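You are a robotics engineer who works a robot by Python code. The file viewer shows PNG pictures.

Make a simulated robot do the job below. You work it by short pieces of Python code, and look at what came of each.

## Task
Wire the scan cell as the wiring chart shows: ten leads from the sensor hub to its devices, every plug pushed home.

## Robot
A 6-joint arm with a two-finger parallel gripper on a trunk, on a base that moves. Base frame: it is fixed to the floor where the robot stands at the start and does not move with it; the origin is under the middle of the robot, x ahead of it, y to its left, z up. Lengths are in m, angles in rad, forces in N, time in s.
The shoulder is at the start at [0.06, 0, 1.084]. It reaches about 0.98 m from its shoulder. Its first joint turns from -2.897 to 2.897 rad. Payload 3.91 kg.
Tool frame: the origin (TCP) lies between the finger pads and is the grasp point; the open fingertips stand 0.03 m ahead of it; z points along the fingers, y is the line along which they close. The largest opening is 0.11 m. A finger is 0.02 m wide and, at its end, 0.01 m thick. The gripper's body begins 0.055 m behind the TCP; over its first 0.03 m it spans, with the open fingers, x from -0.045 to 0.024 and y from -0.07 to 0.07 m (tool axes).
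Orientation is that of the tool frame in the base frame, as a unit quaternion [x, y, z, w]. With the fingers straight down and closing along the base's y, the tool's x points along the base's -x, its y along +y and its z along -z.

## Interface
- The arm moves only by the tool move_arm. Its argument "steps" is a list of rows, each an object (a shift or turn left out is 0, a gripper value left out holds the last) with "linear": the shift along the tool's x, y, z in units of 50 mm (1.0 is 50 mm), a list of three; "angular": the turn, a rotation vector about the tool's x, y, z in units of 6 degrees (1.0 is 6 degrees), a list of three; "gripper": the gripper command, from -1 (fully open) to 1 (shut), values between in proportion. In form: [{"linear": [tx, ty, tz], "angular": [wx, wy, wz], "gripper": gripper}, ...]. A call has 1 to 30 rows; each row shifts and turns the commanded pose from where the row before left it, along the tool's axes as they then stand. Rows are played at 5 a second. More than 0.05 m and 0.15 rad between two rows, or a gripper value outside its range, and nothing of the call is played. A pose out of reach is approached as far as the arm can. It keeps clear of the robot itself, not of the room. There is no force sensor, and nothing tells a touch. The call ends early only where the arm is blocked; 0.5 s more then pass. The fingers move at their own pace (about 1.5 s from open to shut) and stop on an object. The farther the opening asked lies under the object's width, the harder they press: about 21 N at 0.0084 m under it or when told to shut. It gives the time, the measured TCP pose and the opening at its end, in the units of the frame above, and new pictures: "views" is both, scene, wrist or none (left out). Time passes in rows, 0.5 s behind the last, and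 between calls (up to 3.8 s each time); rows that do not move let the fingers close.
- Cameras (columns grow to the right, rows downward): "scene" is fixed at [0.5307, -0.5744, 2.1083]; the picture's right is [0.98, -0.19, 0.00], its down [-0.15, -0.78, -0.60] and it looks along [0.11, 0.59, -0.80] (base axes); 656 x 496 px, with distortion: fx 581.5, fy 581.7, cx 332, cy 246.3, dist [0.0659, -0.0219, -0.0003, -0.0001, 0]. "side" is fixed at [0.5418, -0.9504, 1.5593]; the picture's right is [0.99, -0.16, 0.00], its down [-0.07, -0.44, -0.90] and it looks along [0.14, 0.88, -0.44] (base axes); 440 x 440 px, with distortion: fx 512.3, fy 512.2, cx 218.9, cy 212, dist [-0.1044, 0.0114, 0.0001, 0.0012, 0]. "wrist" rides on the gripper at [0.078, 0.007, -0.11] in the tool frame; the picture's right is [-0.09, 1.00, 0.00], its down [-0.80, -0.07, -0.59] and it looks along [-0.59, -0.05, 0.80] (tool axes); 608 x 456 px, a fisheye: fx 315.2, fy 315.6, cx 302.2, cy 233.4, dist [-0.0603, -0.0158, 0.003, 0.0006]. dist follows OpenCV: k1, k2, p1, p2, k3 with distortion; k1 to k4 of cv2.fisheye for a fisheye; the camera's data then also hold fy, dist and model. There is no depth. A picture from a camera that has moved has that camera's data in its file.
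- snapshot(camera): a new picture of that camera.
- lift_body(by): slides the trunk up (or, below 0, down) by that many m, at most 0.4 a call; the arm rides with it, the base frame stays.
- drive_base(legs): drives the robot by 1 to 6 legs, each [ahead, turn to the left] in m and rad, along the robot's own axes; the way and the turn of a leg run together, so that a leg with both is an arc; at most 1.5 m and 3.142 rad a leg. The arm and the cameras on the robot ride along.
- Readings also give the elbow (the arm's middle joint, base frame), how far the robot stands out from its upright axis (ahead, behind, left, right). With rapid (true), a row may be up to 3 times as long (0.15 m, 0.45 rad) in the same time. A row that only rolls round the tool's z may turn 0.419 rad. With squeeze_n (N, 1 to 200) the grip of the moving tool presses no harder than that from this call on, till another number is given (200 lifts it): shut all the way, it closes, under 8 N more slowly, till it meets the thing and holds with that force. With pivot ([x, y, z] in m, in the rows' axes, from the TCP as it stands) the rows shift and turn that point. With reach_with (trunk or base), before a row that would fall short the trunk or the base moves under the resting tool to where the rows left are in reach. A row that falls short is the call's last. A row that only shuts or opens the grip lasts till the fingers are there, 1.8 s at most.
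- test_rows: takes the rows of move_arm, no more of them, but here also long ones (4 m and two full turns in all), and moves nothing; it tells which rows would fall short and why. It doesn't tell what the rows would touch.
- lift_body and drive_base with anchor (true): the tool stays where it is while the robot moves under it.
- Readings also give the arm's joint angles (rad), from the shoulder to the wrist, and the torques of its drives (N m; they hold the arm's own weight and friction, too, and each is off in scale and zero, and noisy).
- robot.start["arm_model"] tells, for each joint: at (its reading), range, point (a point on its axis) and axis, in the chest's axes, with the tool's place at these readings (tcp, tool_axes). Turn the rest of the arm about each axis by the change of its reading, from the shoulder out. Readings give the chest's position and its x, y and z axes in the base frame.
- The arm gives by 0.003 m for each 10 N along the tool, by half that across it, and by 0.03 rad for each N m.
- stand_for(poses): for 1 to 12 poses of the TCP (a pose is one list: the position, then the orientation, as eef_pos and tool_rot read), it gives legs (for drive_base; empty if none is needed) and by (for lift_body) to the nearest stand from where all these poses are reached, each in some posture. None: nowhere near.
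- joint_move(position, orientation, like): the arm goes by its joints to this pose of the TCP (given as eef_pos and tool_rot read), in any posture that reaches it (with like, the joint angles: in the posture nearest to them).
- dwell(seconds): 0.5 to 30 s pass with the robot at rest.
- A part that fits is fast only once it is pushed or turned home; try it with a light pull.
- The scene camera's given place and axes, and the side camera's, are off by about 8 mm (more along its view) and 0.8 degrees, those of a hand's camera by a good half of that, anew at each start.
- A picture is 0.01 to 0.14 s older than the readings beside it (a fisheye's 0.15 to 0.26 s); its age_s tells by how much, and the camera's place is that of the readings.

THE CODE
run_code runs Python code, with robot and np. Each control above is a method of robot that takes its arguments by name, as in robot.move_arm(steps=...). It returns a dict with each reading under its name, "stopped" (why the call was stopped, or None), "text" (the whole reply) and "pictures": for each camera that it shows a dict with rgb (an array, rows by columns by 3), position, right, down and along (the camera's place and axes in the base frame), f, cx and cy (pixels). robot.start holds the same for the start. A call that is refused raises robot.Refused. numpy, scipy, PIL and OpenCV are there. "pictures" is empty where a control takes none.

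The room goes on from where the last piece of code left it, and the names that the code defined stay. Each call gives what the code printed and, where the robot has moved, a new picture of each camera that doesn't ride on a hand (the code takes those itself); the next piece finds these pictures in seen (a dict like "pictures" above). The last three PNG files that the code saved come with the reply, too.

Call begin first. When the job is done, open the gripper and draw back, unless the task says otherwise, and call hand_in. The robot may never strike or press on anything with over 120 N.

Request:
begin()

```text
The code runs in /workdir/runs/start0.
time: 0.0
eef_pos: [0.4829, -0.1183, 1.1732]
tool_rot: [-0.001, 1.0, 0.0, -0.001]
finger_gap: 0.1099
joint angles: [0.272, 0.108, 0.0, 1.834, 0.0, 1.201, -0.272]
joint torques: [0.05, -11.52, -0.34, -7.78, 0.07, 0.07, 0.0]
elbow: [0.1378, -0.0216, 1.4794]
trunk travel left (down, up): [-0.509, 0.101]
robot x, y, heading: [0.0015, 0.0003, -0.006]
stands out: [0.531, 0.26, 0.263, 0.263]
chest position: [-0.0007, 0.0004, 1.083]
chest axes: [[1.0, 0.0, -0.0001], [0.0, 1.0, 0.0], [0.0001, 0.0, 1.0]]
at 0 s; pictures: scene, side
```

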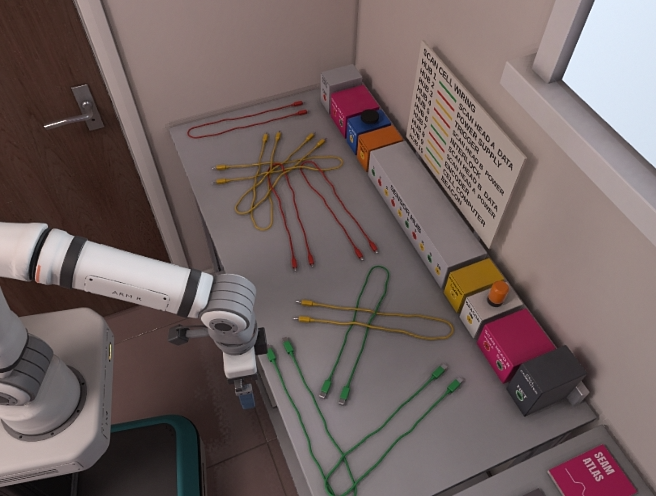

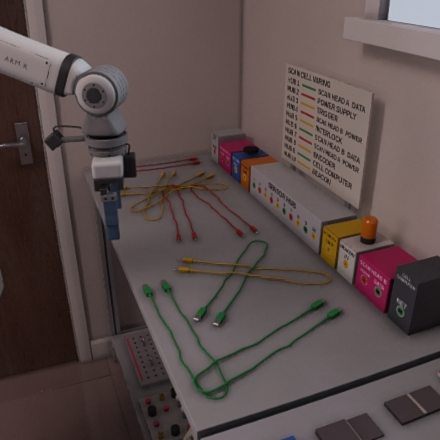

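```python
import numpy as np, cv2
from PIL import Image
print({k:v for k,v in robot.start.items() if k!='pictures'})
r=robot.snapshot(camera='wrist')
print(r['text'])
p=r['pictures']['wrist']
print({k:v for k,v in p.items() if k!='rgb'})
Image.fromarray(p['rgb']).save('w.png')
for c in ['scene','side']:
    p=robot.start['pictures'][c]
    print({k:v for k,v in p.items() if k!='rgb'})
    im=Image.fromarray(p['rgb']); im.resize((im.width*2,im.height*2),Image.LANCZOS).save(c+'.png')
import time
```

```text
{'stopped': None, 'text': 'time: 0.0\neef_pos: [0.4829, -0.1183, 1.1732]\ntool_rot: [-0.001, 1.0, 0.0, -0.001]\nfinger_gap: 0.1099\njoint angles: [0.272, 0.108, 0.0, 1.834, 0.0, 1.201, -0.272]\njoint torques: [0.05, -11.52, -0.34, -7.78, 0.07, 0.07, 0.0]\nelbow: [0.1378, -0.0216, 1.4794]\ntrunk travel left (down, up): [-0.509, 0.101]\nrobot x, y, heading: [0.0015, 0.0003, -0.006]\nstands out: [0.531, 0.26, 0.263, 0.263]\nchest position: [-0.0007, 0.0004, 1.083]\nchest axes: [[1.0, 0.0, -0.0001], [0.0, 1.0, 0.0], [0.0001, 0.0, 1.0]]', 'time': 0.0, 'eef_pos': [0.4829, -0.1183, 1.1732], 'tool_rot': [-0.001, 1.0, 0.0, -0.001], 'finger_gap': 0.1099, 'joint angles': [0.272, 0.108, 0.0, 1.834, 0.0, 1.201, -0.272], 'joint torques': [0.05, -11.52, -0.34, -7.78, 0.07, 0.07, 0.0], 'elbow': [0.1378, -0.0216, 1.4794], 'trunk travel left (down, up)': [-0.509, 0.101], 'robot x, y, heading': [0.0015, 0.0003, -0.006], 'stands out': [0.531, 0.26, 0.263, 0.263], 'chest position': [-0.0007, 0.0004, 1.083], 'chest axes': [[1.0, 0.0, -0.0001], [0.0, 1.0, 0.0], [0.0001, 0.0, 1.0]], 'arm_model': {'at': [0.2721, 0.10751, 0.0, 1.83399, 0.0, 1.19991, -0.27227], 'range': [[-2.86234, 2.86234], [-1.46608, 2.05949], [0.0, 0.0], [0.03491, 2.56563], [-2.86234, 2.86234], [-2.00713, 2.00713], [-3.00197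, 3.00197]], 'point': [[0.0599, 0.0, -0.1598], [0.0599, 0.0, 0.0002], [0.0723, -0.0035, 0.1195], [0.1374, -0.0217, 0.3938], [0.2569, -0.055, 0.3861], [0.4828, -0.1181, 0.295], [0.4828, -0.1181, 0.225]], 'axis': [[0.0001, 0.0, -1.0], [0.2688, 0.9632, 0.0], [0.0, 0.0, 0.0], [0.2688, 0.9632, 0.0], [0.8977, -0.2506, -0.3623], [0.2688, 0.9632, 0.0], [0.0001, 0.0, -1.0]], 'slides': [False, False, False, False, False, False, False], 'tcp': [0.4828, -0.1181, 0.09], 'tool_axes': [[-1.0, 0.0, -0.0001], [0.0, 1.0, 0.0], [0.0001, 0.0, -1.0]]}}
taken
{'position': array([ 0.406 , -0.1113,  1.2838]), 'right': array([8.760e-02, 9.961e-01, 7.000e-04]), 'down': array([ 0.8005, -0.0707,  0.5951]), 'along': array([ 0.5928, -0.0516, -0.8037]), 'f': 315.2, 'cx': 302.2, 'cy': 233.4, 'fy': 315.6, 'dist': array([-0.0603, -0.0158,  0.003 ,  0.0006]), 'model': 'fisheye', 'age_s': 0.192}
{'position': array([ 0.5307, -0.5744,  2.1083]), 'right': array([ 0.9825, -0.1862,  0.    ]), 'down': array([-0.1486, -0.7839, -0.6029]), 'along': array([ 0.1123,  0.5923, -0.7979]), 'f': 581.5, 'cx': 332.0, 'cy': 246.3, 'fy': 581.7, 'dist': array([ 0.0659, -0.0219, -0.0003, -0.0001,  0.    ]), 'model': 'radial', 'age_s': 0.1}
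{'position': array([ 0.5418, -0.9504,  1.5593]), 'right': array([ 0.9873, -0.159 ,  0.    ]), 'down': array([-0.0705, -0.4379, -0.8962]), 'along': array([ 0.1425,  0.8848, -0.4436]), 'f': 512.3, 'cx': 218.9, 'cy': 212.0, 'fy': 512.2, 'dist': array([-1.044e-01,  1.140e-02,  1.000e-04,  1.200e-03,  0.000e+00]), 'model': 'radial', 'age_s': 0.1}
at 0 s; pictures: w.png, scene.png, side.png
```

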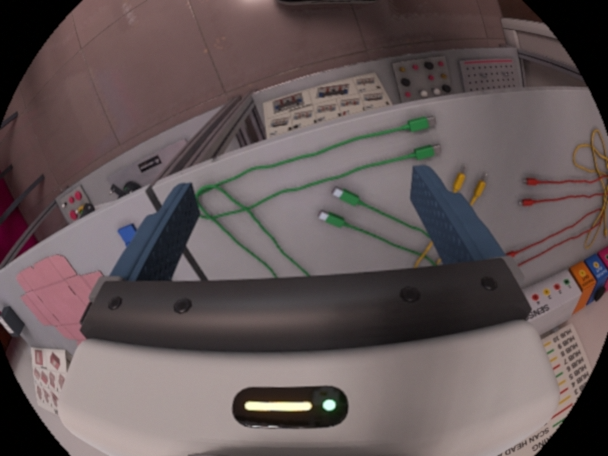

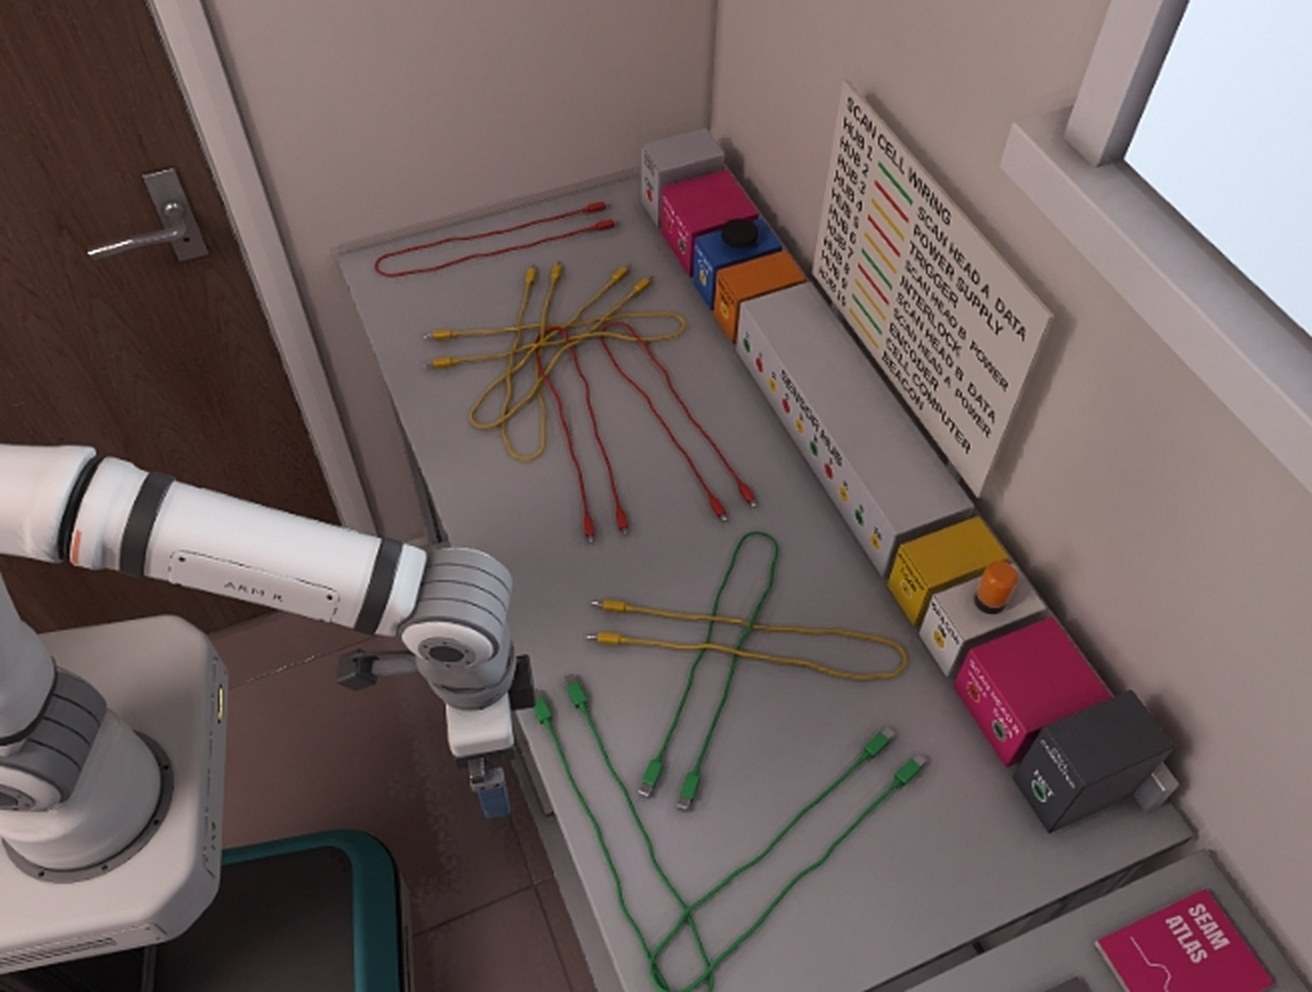

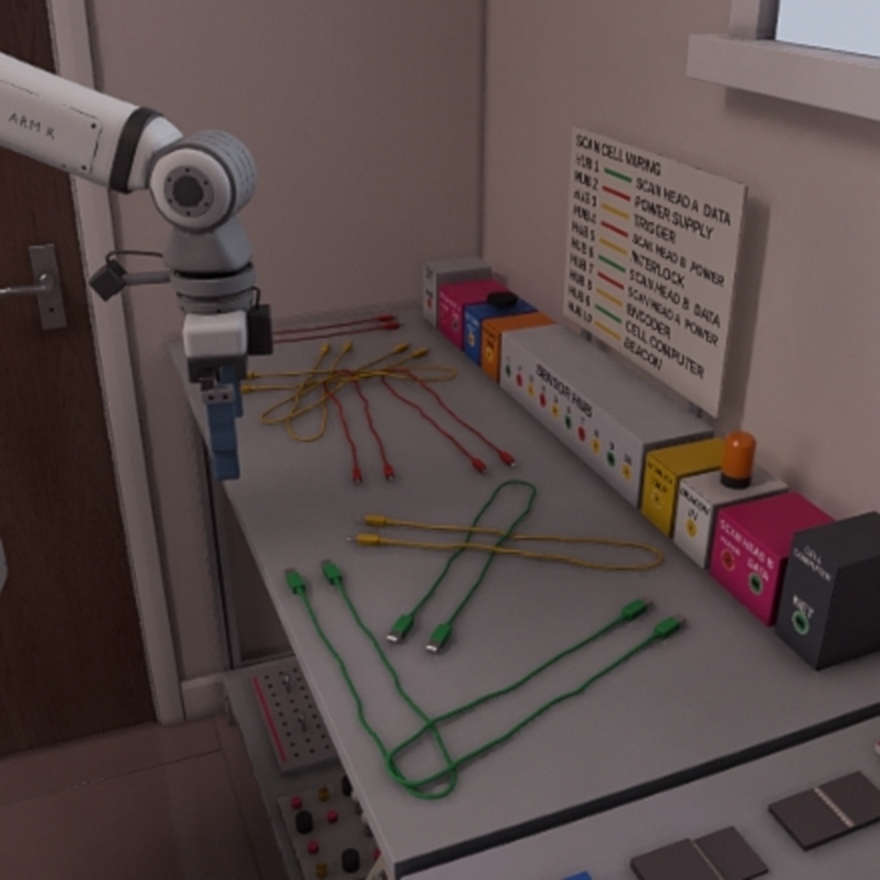

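```python
lib = r'''
import numpy as np, cv2, pickle, time
from PIL import Image, ImageDraw
from scipy.spatial.transform import Rotation as Rot
np.set_printoptions(precision=4,suppress=True,linewidth=160)
def Kof(p): return np.array([[p['f'],0,p['cx']],[0,p['fy'],p['cy']],[0,0,1.]])
def Rc(p):
    M=np.array([p['right'],p['down'],p['along']],float).T
    U,_,Vt=np.linalg.svd(M); return U@Vt
def camray(p,uv):
    uv=np.array(uv,float).reshape(-1,1,2)
    if p['model']=='fisheye':
        x=(uv[:,0,0]-p['cx'])/p['f']; y=(uv[:,0,1]-p['cy'])/p['fy']
        td=np.hypot(x,y); th=td.copy(); k=p['dist']
        for _ in range(20):
            f=th*(1+k[0]*th**2+k[1]*th**4+k[2]*th**6+k[3]*th**8)-td
            df=1+3*k[0]*th**2+5*k[1]*th**4+7*k[2]*th**6+9*k[3]*th**8
            th=th-f/df
        s=np.sin(th)/np.maximum(td,1e-12)
        d=np.c_[x*s,y*s,np.cos(th)]
    else:
        n=cv2.undistortPoints(uv,Kof(p),np.array(p['dist'],float))[:,0]
        d=np.c_[n,np.ones(len(n))]
    return d/np.linalg.norm(d,axis=1,keepdims=True)
def ray(p,uv):
    d=camray(p,uv)@Rc(p).T
    return d[0] if np.ndim(uv)==1 else d
def camproj(p,c):
    c=np.atleast_2d(c)
    if p['model']=='fisheye':
        r=np.hypot(c[:,0],c[:,1]); th=np.arctan2(r,c[:,2]); k=p['dist']
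        td=th*(1+k[0]*th**2+k[1]*th**4+k[2]*th**6+k[3]*th**8)
        s=td/np.maximum(r,1e-12)
        return np.c_[p['cx']+p['f']*c[:,0]*s,p['cy']+p['fy']*c[:,1]*s]
    x=c[:,0]/c[:,2];y=c[:,1]/c[:,2];k1,k2,p1,p2,k3=p['dist'];r2=x*x+y*y
    g=1+k1*r2+k2*r2**2+k3*r2**3
    return np.c_[p['cx']+p['f']*(x*g+2*p1*x*y+p2*(r2+2*x*x)),p['cy']+p['fy']*(y*g+p1*(r2+2*y*y)+2*p2*x*y)]
def proj(p,X):
    X=np.array(X,float)
    uv=camproj(p,(np.atleast_2d(X)-p['position'])@Rc(p))
    return uv[0] if X.ndim==1 else uv
def onplane(p,uv,val,ax=2):
    d=ray(p,uv); o=np.array(p['position'])
    t=(val-o[ax])/d[...,ax]
    return o+d*t[...,None] if d.ndim>1 else o+d*t
def tri(obs):
    A=np.zeros((3,3));b=np.zeros(3)
    for p,uv in obs:
        d=ray(p,uv);M=np.eye(3)-np.outer(d,d);A+=M;b+=M@p['position']
    X=np.linalg.solve(A,b)
    return X,[float(np.round(np.linalg.norm(proj(p,X)-uv),2)) for p,uv in obs]
def save(a,name,s=1,box=None,grid=0):
    if isinstance(a,dict): a=a['rgb']
    im=Image.fromarray(a); x0=y0=0
    if box is not None: box=tuple(int(b) for b in box); im=im.crop(box); x0,y0=box[:2]
    w,h=im.size
    if s!=1: im=im.resize((int(w*s),int(h*s)),Image.BICUBIC)
    if grid:
        d=ImageDraw.Draw(im)
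        for x in range((x0//grid+1)*grid,x0+w,grid):
            X=(x-x0+.5)*s; d.line([(X,0),(X,8)],fill=(0,255,255)); d.text((X+2,8),str(x),fill=(0,255,255))
        for y in range((y0//grid+1)*grid,y0+h,grid):
            Y=(y-y0+.5)*s; d.line([(0,Y),(8,Y)],fill=(0,255,255)); d.text((10,Y-5),str(y),fill=(0,255,255))
    if name: im.save(name)
    return im
'''
open('lib1.py','w').write(lib); exec(lib)
S0=robot.start['pictures']['scene']; D0=robot.start['pictures']['side']; W0=r['pictures']['wrist']
pairs={'greenA':((543,709),(295,581)),'greenB':((575,694),(332,572)),'g3':((880,742),(636,608)),'g4':((911,770),(669,626)),'red':((747,493),(507,458)),'red2':((588,524),(357,473)),
'net':((1041,792),(801,622)),'hub1':((747,345),(508,370)),'hub10':((875,542),(626,471)),'beacon':((939,638),(692,528)),'power':((649,196),(430,304)),'corner':((340,250),(170,342)),'cc':((1051,830),(817,668))}
for k,(a,b) in pairs.items():
    print(k,*tri([(S0,np.array(a)/2-.25),(D0,np.array(b)/2-.25)]))
save(S0,'a.png',5,(300,50,480,290),20); save(S0,'b.png',5,(400,10,540,250),20);save(D0,'c.png',5,(250,50,440,340),20)
```

```text
greenA [0.5198 0.0686 0.8546] [5.7, 5.64]
greenB [0.5622 0.0801 0.8553] [6.69, 6.62]
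g3 [ 0.8996 -0.049   0.8563] [6.69, 6.72]
g4 [ 0.9237 -0.0893  0.8581] [7.03, 7.08]
red [0.8336 0.3353 0.8524] [6.1, 5.66]
red2 [0.6141 0.3254 0.8525] [6.04, 5.64]
net [ 1.0422 -0.155   0.8969] [7.88, 7.77]
hub1 [0.8873 0.5732 0.887 ] [5.72, 5.01]
hub10 [0.9655 0.1986 0.8935] [6.6, 6.16]
beacon [1.0006 0.0513 0.8909] [7.35, 7.03]
power [0.8108 0.9397 0.8781] [5.69, 4.73]
corner [0.3009 0.9669 0.8217] [5.26, 4.3]
cc [ 1.0528 -0.1844  0.8573] [8.04, 8.02]
at 0 s; pictures: a.png, b.png, c.png
```

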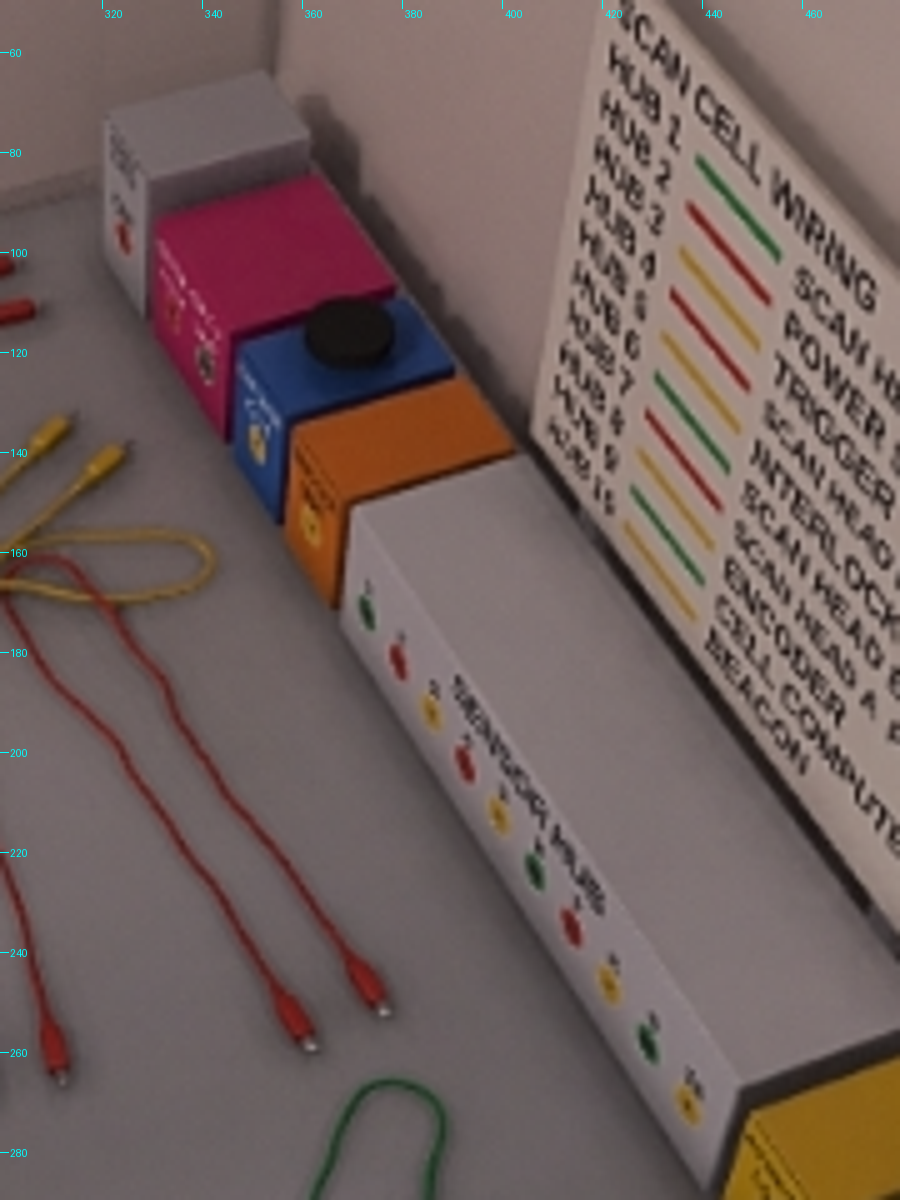

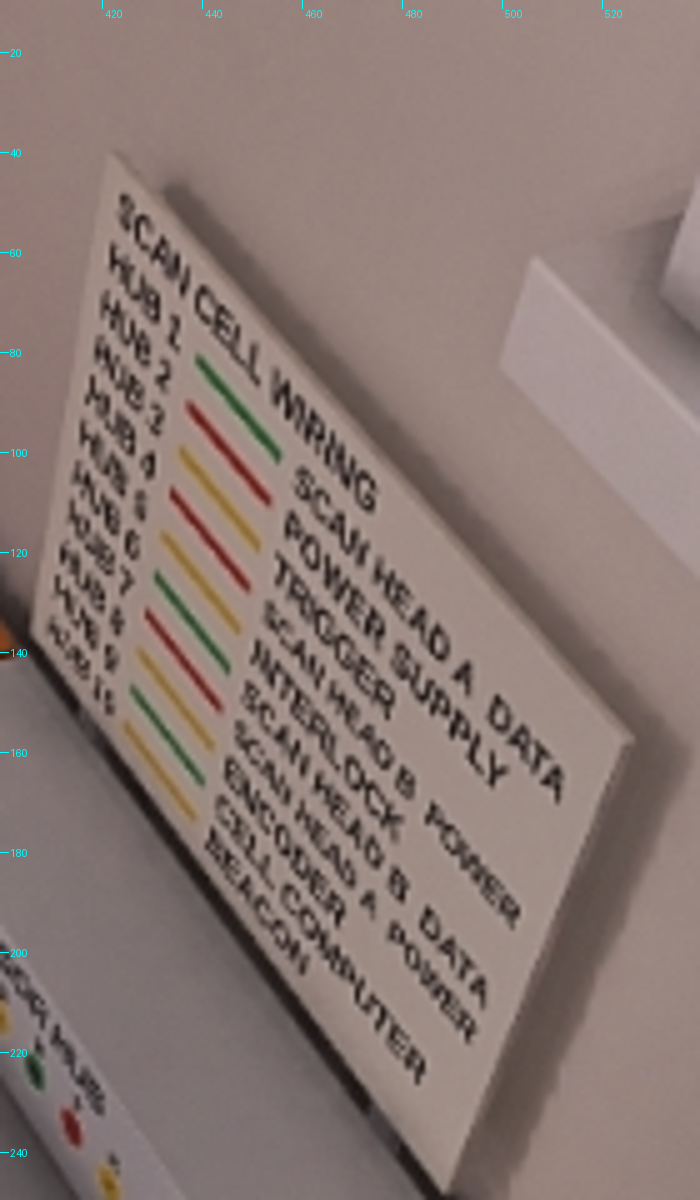

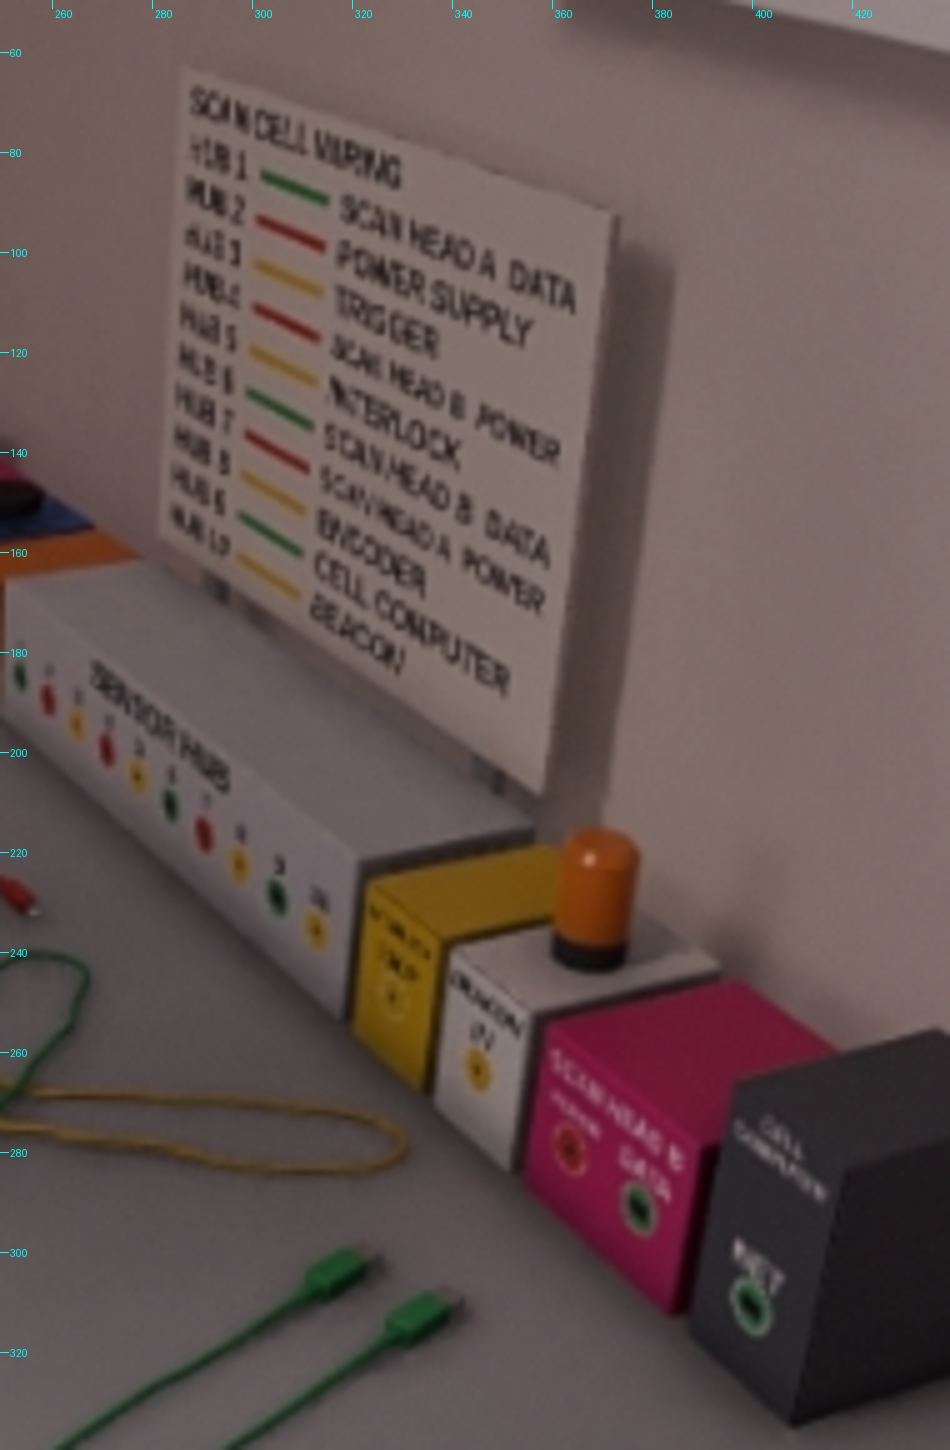

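```python
lib = r'''
ANG=np.radians(11.9)
def setframe(a):
    global ANG,U,V,ZZ,RT
    ANG=a; U=np.array([np.cos(a),np.sin(a),0]);V=np.array([-np.sin(a),np.cos(a),0]);ZZ=np.array([0,0,1.]);RT=np.c_[U,V,ZZ]
setframe(ANG)
def B(u,v,z): return RT@np.array([u,v,z],float)
def T(X): return np.array(X)@RT
def Rtool(yaw=0,tilt=0,roll=0):
    a=ANG+np.radians(yaw);t=np.radians(tilt)
    f=np.array([np.cos(a),np.sin(a),0]);l=np.array([-np.sin(a),np.cos(a),0])
    R=np.c_[-np.cos(t)*f-np.sin(t)*ZZ,l,-np.cos(t)*ZZ+np.sin(t)*f]
    return Rot.from_rotvec(f*np.radians(roll)).as_matrix()@R
class St: pass
st=St(); st.log=[]; st.pics=[]
def upd(r):
    st.r=r; st.P=np.array(r['eef_pos']); st.R=Rot.from_quat(r['tool_rot']).as_matrix(); st.q=np.array(r['joint angles']); st.gap=r['finger_gap']; st.tq=np.array(r['joint torques'])
    if r.get('stopped'): print('STOPPED:',r['stopped'])
    return r
def sync(): st.cP=st.P.copy(); st.cR=st.R.copy()
def mkrows(P0,R0,P,R,step=0.04,astep=0.13,n=None):
    rv=Rot.from_matrix(R0.T@R).as_rotvec()
    if n is None: n=max(1,int(np.ceil(max(np.linalg.norm(P-P0)/step,np.linalg.norm(rv)/astep)-1e-9)))
    rows=[];Rk=R0.copy();dR=Rot.from_rotvec(rv/n).as_matrix()
    for i in range(n):
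        rows.append({'linear':(Rk.T@(P-P0)/n/0.05).tolist(),'angular':(rv/n/np.radians(6)).tolist()})
        Rk=Rk@dR
    return rows
def play(rows,**kw):
    for i in range(0,len(rows),30):
        r=upd(robot.move_arm(steps=rows[i:i+30],**kw))
        if r.get('stopped'): print(r['text']); sync(); return False
    return True
def path(wps,step=0.04,astep=0.13,hold=0,**kw):
    rows=[];P0,R0=st.cP,st.cR
    for P,R in wps:
        P=P0 if P is None else np.array(P,float); R=R0 if R is None else R
        rows+=mkrows(P0,R0,P,R,step,astep);P0,R0=P,R
    rows+=[{'linear':[0,0,0]}]*hold
    ok=play(rows,**kw)
    if ok: st.cP,st.cR=P0.copy(),R0.copy()
    return ok
def go(P=None,R=None,**kw): return path([(P,R)],**kw)
def test(wps):
    rows=[];P0,R0=st.cP,st.cR
    for P,R in wps:
        P=P0 if P is None else np.array(P,float); R=R0 if R is None else R
        rows+=mkrows(P0,R0,P,R,n=1);P0,R0=P,R
    return robot.test_rows(steps=rows)['text']
def grip(w,**kw):
    g=float(np.clip(1-2*w/0.11,-1,1))
    upd(robot.move_arm(steps=[{'gripper':g}],**kw)); return st.gap
def err():
    return T(st.P-st.cP)*1000, np.degrees(T(Rot.from_matrix(st.R@st.cR.T).as_rotvec()))
def show():
    e=err(); print('t',st.r['time'],'TCP(T)',T(st.P),'err mm',e[0].round(1),'deg',e[1].round(2),'gap',st.gap,'q',st.q,'tq',st.tq)
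def snap(cam='wrist'):
    p=dict(robot.snapshot(camera=cam)['pictures'][cam]); p['P']=st.P.copy(); p['R']=st.R.copy(); p['cP']=st.cP.copy(); p['cR']=st.cR.copy(); p['gap']=st.gap; p['cam']=cam; p['id']=len(st.pics)
    st.pics.append(p); return p
'''
open('lib2.py','w').write(lib); exec(lib)
upd(robot.start); sync()
print(T(onplane(W0,[[200,163],[300,135],[450,95],[560,87]],0.85)))
go(B(0.62,-0.05,1.17),Rtool(0,15)); show(); print(st.r['text'])
p1=snap(); 
upd(robot.dwell(seconds=1)); show()
p2=snap()
print(p1['position'],p2['position'],p1['along'],p2['along'])
print(st.R.T@(p2['position']-st.P), st.R.T@Rc(p2))
save(np.rot90(p2['rgb'],2).copy(),'w.png',2)
```

```text
[[ 0.5055 -0.3981  0.85  ]
 [ 0.5127 -0.2377  0.85  ]
 [ 0.5008 -0.0006  0.85  ]
 [ 0.4985  0.269   0.85  ]]
t 1.7 TCP(T) [ 0.621  -0.0527  1.1671] err mm [ 1.  -2.7 -2.9] deg [-0.02 -0.02 -0.32] gap 0.1099 q [-0.129  0.293  0.     1.628  0.023  0.96  -0.082] tq [  0.36 -15.85  -0.25  -8.02   0.14  -0.25  -0.05]
time: 1.7
eef_pos: [0.6185, 0.0765, 1.1671]
tool_rot: [-0.1, 0.986, 0.013, 0.13]
finger_gap: 0.1099
joint angles: [-0.129, 0.293, 0.0, 1.628, 0.023, 0.96, -0.082]
joint torques: [0.36, -15.85, -0.25, -8.02, 0.14, -0.25, -0.05]
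elbow: [0.2128, 0.0195, 1.4566]
joints allow a turn about the tool's z of: [2.967, -2.793]
trunk travel left (down, up): [-0.509, 0.101]
robot x, y, heading: [0.0015, 0.0003, -0.006]
stands out: [0.651, 0.26, 0.263, 0.263]
chest position: [-0.0007, 0.0003, 1.083]
chest axes: [[1.0, 0.0, -0.0001], [0.0, 1.0, 0.0002], [0.0001, -0.0002, 1.0]]
t 2.7 TCP(T) [ 0.6205 -0.0531  1.1666] err mm [ 0.5 -3.1 -3.4] deg [ 0.11 -0.02 -0.43] gap 0.1099 q [-0.127  0.291  0.     1.632  0.024  0.956 -0.084] tq [ -0.08 -15.81  -0.2   -8.23   0.09  -0.21  -0.01]
[0.5164 0.0617 1.2516] [0.516  0.0612 1.2511] [ 0.7742  0.1031 -0.6245] [ 0.7749  0.104  -0.6234]
[ 0.0776  0.006  -0.1083] [[-0.0881 -0.8011 -0.592 ]
 [ 0.9961 -0.0701 -0.0534]
 [ 0.0013 -0.5944  0.8042]]
at 3 s; pictures: scene, side, w.png
```

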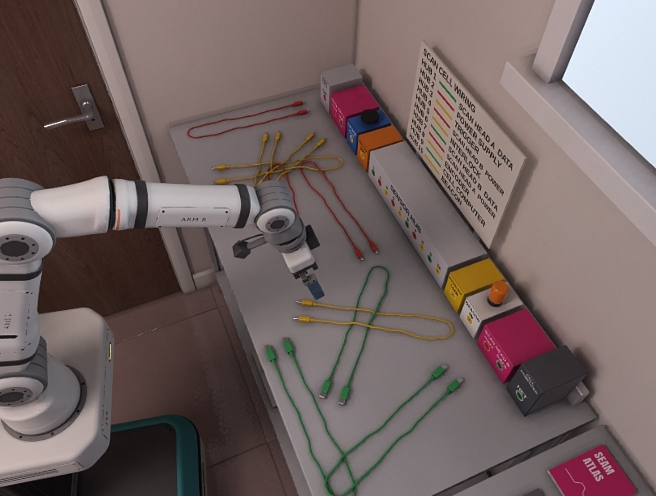

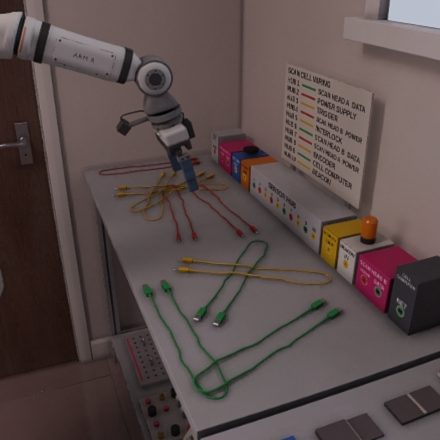

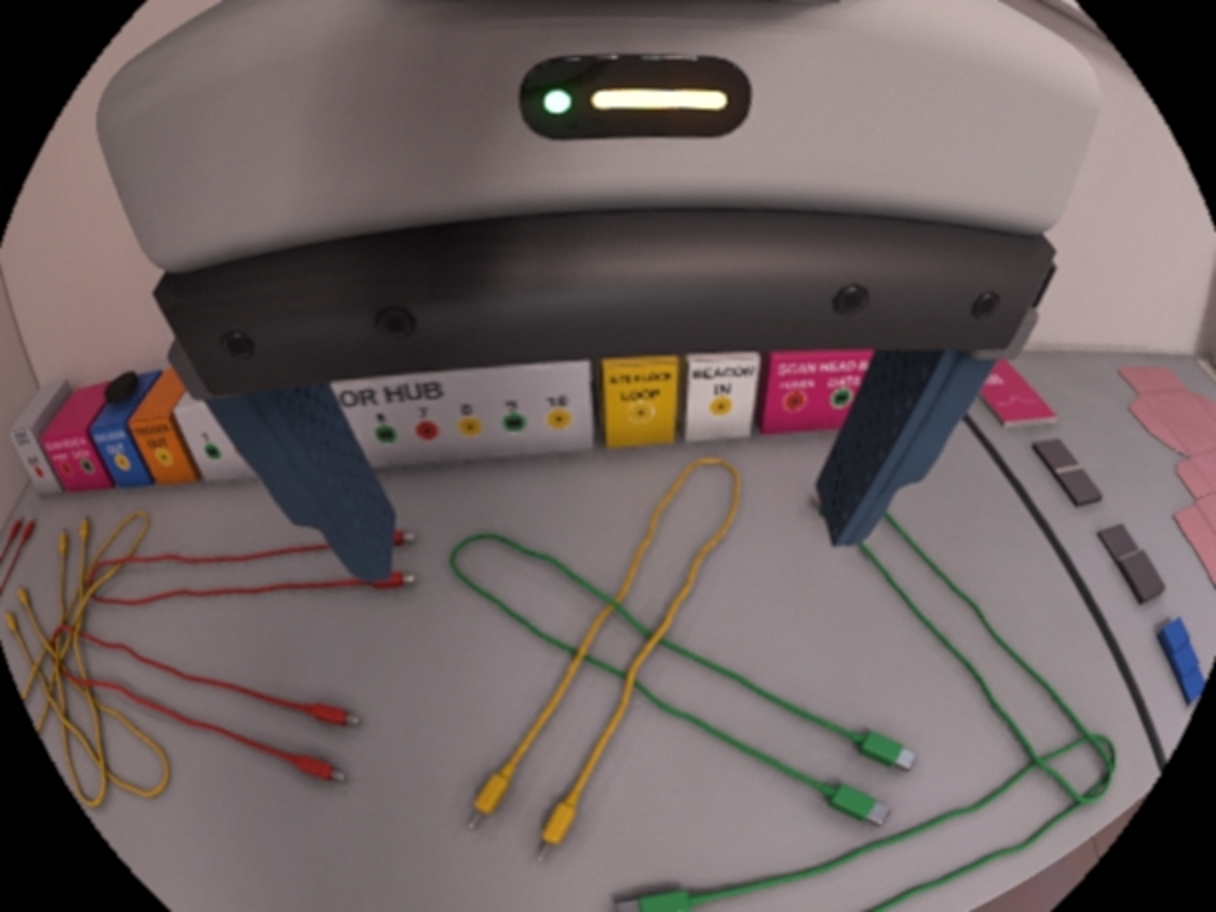

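```python
cal=[W0,p2]
W0['P']=np.array(robot.start['eef_pos']);W0['R']=Rot.from_quat(robot.start['tool_rot']).as_matrix();W0['cP']=W0['P'];W0['cR']=W0['R']
for (u,v,z,yaw,tilt,roll) in [(0.74,-0.05,1.10,0,25,0),(0.78,0.08,1.05,0,25,0),(0.76,0.12,1.05,30,20,0),(0.76,-0.12,1.05,-30,20,0),(0.76,-0.12,1.05,30,20,0),(0.70,0.05,1.02,-35,25,0),(0.70,0.05,1.08,0,35,15),(0.70,-0.1,1.08,0,30,-15),(0.62,0.0,1.05,70,10,0),(0.62,0.0,1.05,-70,10,0),(0.60,0.0,1.15,0,0,0)]:
    ok=go(B(u,v,z),Rtool(yaw,tilt,roll),hold=3); p=snap(); cal.append(p)
    e=err()
    print(ok,e[0].round(1),e[1].round(2),'cam in meas',(st.R.T@(p['position']-st.P)*1000).round(1),'cam in cmd',(st.cR.T@(p['position']-st.cP)*1000).round(1),np.degrees(Rot.from_matrix(st.R.T@Rc(p)).as_rotvec()).round(2),np.degrees(Rot.from_matrix(st.cR.T@Rc(p)).as_rotvec()).round(2))
def sheet(ps,name,n=3,s=1):
    ims=[np.rot90(p['rgb'],2) if isinstance(p,dict) else p for p in ps]
    while len(ims)%n: ims.append(np.zeros_like(ims[0]))
    save(np.vstack([np.hstack(ims[i:i+n]) for i in range(0,len(ims),n)]),name,s)
sheet(cal[2:8],'a.png'); sheet(cal[8:],'b.png')
```

```text
True [-0.8 -0.6 -0.7] [-0.03  0.15 -0.03] cam in meas [  78.6    7.5 -111. ] cam in cmd [  79.3    7.  -110.9] [-27.64 -30.11  91.48] [-27.49 -30.03  91.51]
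True [ 1.1 -0.6  0.9] [-0.05  0.15  0.08] cam in meas [  80.1    7.7 -109.4] cam in cmd [  78.5    7.1 -110. ] [-27.53 -30.29  91.56] [-27.42 -30.16  91.49]
True [ 0.1 -1.1  0.9] [0.2  0.04 0.16] cam in meas [  78.5    5.6 -110.9] cam in cmd [  78.8    4.1 -111.8] [-27.58 -30.09  91.66] [-27.82 -29.93  91.65]
True [ 3.3 -0.5  0.1] [ 0.19 -0.03 -0.22] cam in meas [  79.2    6.3 -109.2] cam in cmd [  76.1    7.8 -108.4] [-27.57 -30.2   91.45] [-27.53 -30.16  91.75]
True [0.7 0.9 0. ] [ 0.16 -0.31  0.01] cam in meas [  78.7    6.2 -110.3] cam in cmd [  78.4    6.6 -109.4] [-27.68 -30.09  91.51] [-27.96 -30.36  91.42]
True [ 1.3 -0.1  2.3] [-0.17 -0.3  -0.18] cam in meas [  78.2    5.6 -109.4] cam in cmd [  76.8    6.5 -110.5] [-27.44 -30.05  91.51] [-27.66 -30.4   91.61]
True [-0.3 -0.   0.4] [ 0.17 -0.07 -0.07] cam in meas [  78.     7.5 -109.1] cam in cmd [  78.1    7.5 -109.5] [-27.4  -30.21  91.37] [-27.53 -30.23  91.52]
True [ 1.1 -0.   0.9] [ 0.19 -0.09  0.08] cam in meas [  78.1    7.8 -110.5] cam in cmd [  76.9    7.2 -110.6] [-27.44 -30.19  91.45] [-27.66 -30.13  91.54]
True [0.4 0.7 1. ] [0.3  0.14 0.06] cam in meas [  79.     7.6 -109.2] cam in cmd [  78.5    7.  -109.8] [-27.59 -30.25  91.42] [-27.96 -30.23  91.44]
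True [ 1.9 -1.7  1. ] [ 0.06 -0.2  -0.32] cam in meas [  79.6    5.5 -110.8] cam in cmd [  77.3    6.9 -111.4] [-27.64 -29.98  91.42] [-27.7  -29.98  91.8 ]
True [ 0.  -0.2  1.3] [ 0.    0.   -0.08] cam in meas [  78.7    7.1 -110. ] cam in cmd [  78.7    6.9 -111.3] [-27.74 -30.13  91.62] [-27.72 -30.16  91.69]
at 28 s; pictures: scene, side, a.png, b.png
```

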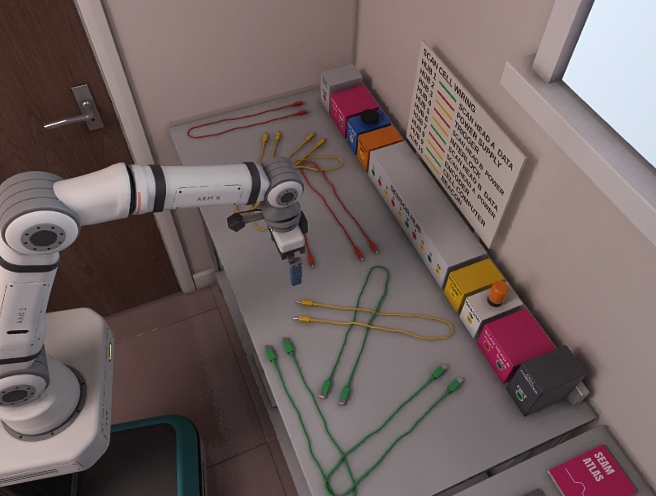

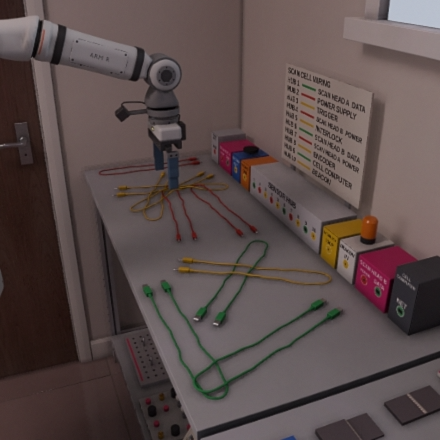

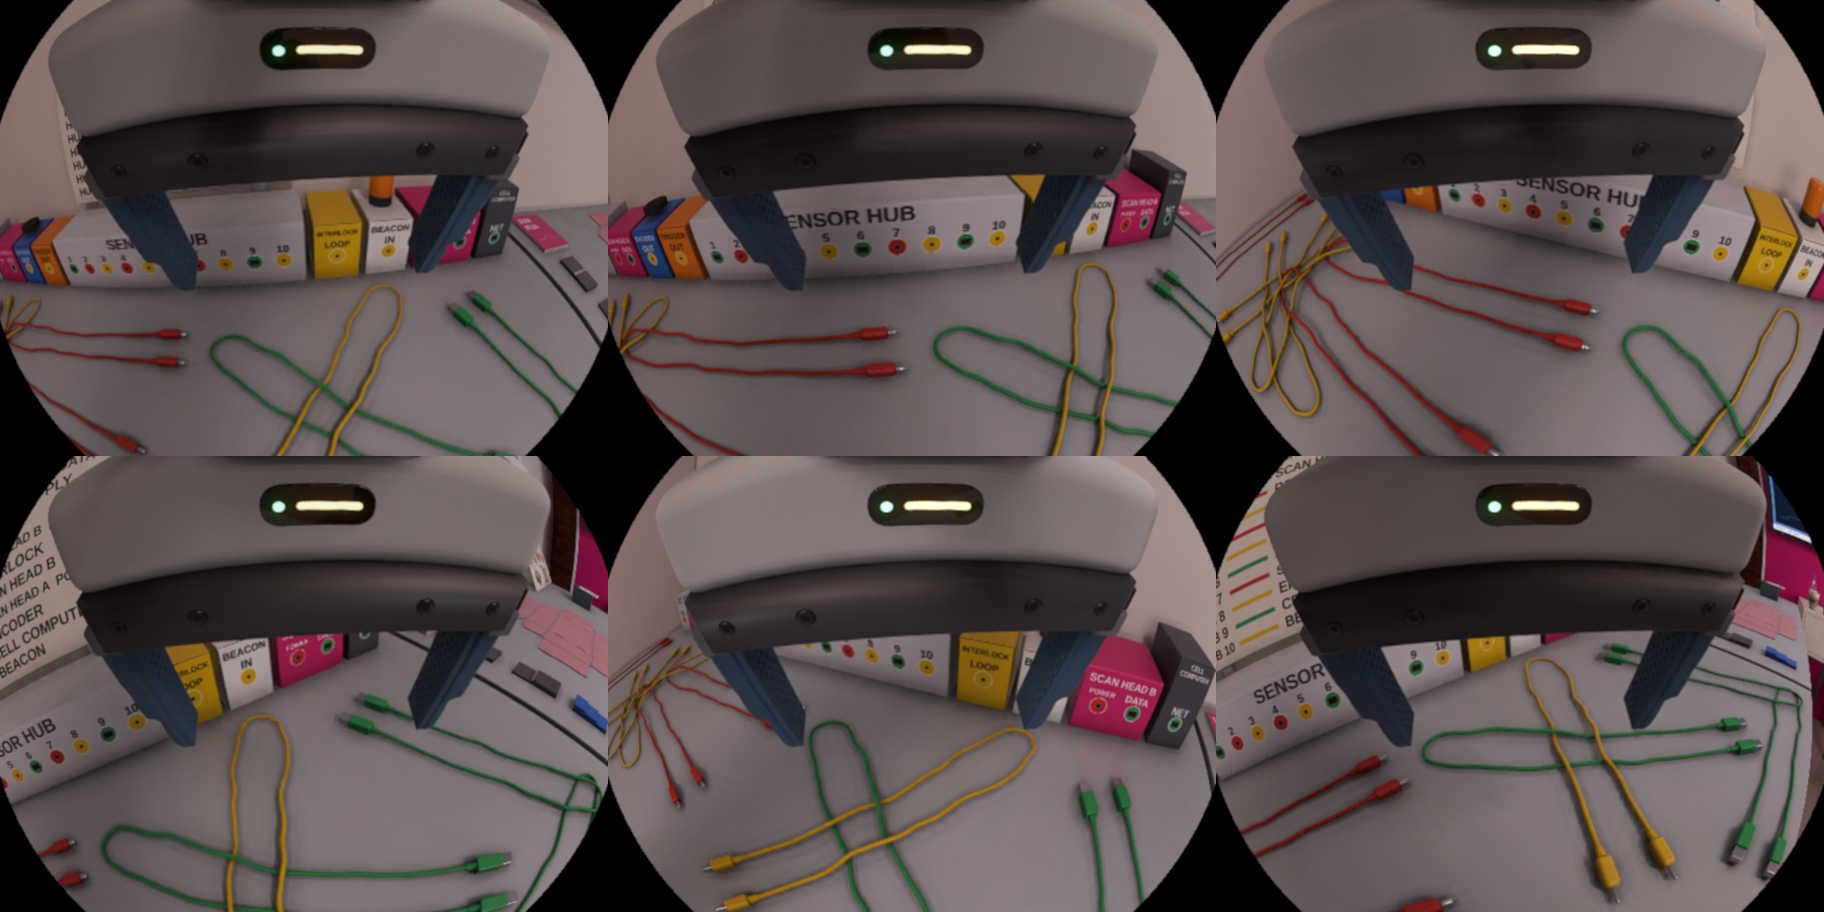

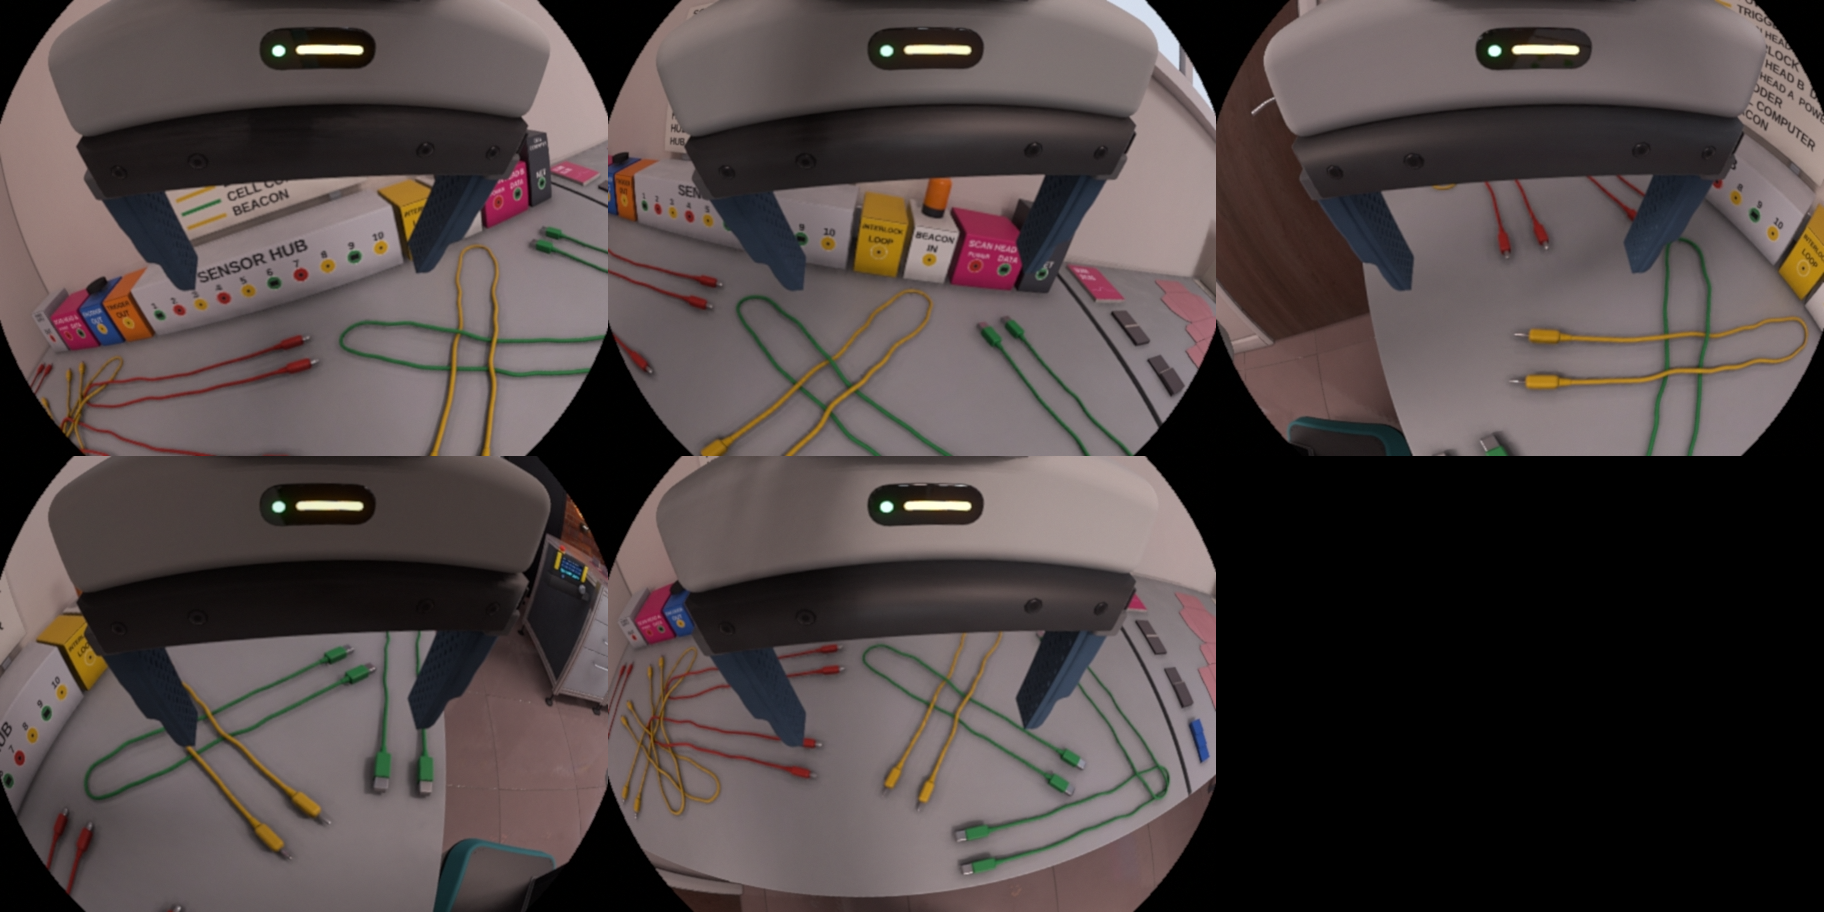

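```python
lib=r'''
def ortho(p,O,ex,ey,w,h,res,interp=cv2.INTER_CUBIC,src=None,retmask=False):
    nx,ny=int(round(w/res)),int(round(h/res))
    a=(np.arange(nx)-(nx-1)/2)*res;b=(np.arange(ny)-(ny-1)/2)*res
    X=np.array(O)[None,None]+a[None,:,None]*np.array(ex)+b[:,None,None]*np.array(ey)
    uv=proj(p,X.reshape(-1,3)).reshape(ny,nx,2).astype(np.float32)
    im=cv2.remap(p['rgb'] if src is None else src,uv[...,0],uv[...,1],interp)
    return im
def labelled(im,c0,c1,res,s0,s1,step):
    # column value = c0+s0*(i-cx)*res ; row value = c1+s1*(j-cy)*res
    I=Image.fromarray(im);d=ImageDraw.Draw(I);h,w=im.shape[:2]
    for k in np.arange(np.ceil((c0-w*res/2)/step),np.floor((c0+w*res/2)/step)+1):
        x=(k*step-c0)/res*s0+(w-1)/2; d.line([(x,0),(x,8)],fill=(0,255,255)); d.line([(x,h-8),(x,h)],fill=(0,255,255)); d.text((x+2,8),'%.3g'%(k*step),fill=(0,255,255))
    for k in np.arange(np.ceil((c1-h*res/2)/step),np.floor((c1+h*res/2)/step)+1):
        y=(k*step-c1)/res*s1+(h-1)/2; d.line([(0,y),(8,y)],fill=(0,255,255)); d.line([(w-8,y),(w,y)],fill=(0,255,255)); d.text((10,y-5),'%.3g'%(k*step),fill=(0,255,255))
    return np.array(I)
ZT=0.85
def top(p,u=0.75,v=0.2,w=1.5,h=0.7,res=0.001,z=None,step=0.1):
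    z=ZT+0.003 if z is None else z
    return labelled(ortho(p,B(u,v,z),-V,-U,w,h,res),v,u,res,-1,-1,step)
def face(p,v=0.2,z=0.89,w=1.3,h=0.14,res=0.0008,u=0.986,step=0.05):
    return labelled(ortho(p,B(u,v,z),-V,-ZZ,w,h,res),v,z,res,-1,-1,step)
'''
open('lib3.py','w').write(lib); exec(lib)
save(np.vstack([top(seen['scene']),top(cal[-1])]),'a.png')
save(np.vstack([face(cal[i]) for i in [1,2,3,4,5,6,8,9]]),'b.png')
```

```text
at 28 s; pictures: a.png, b.png
```

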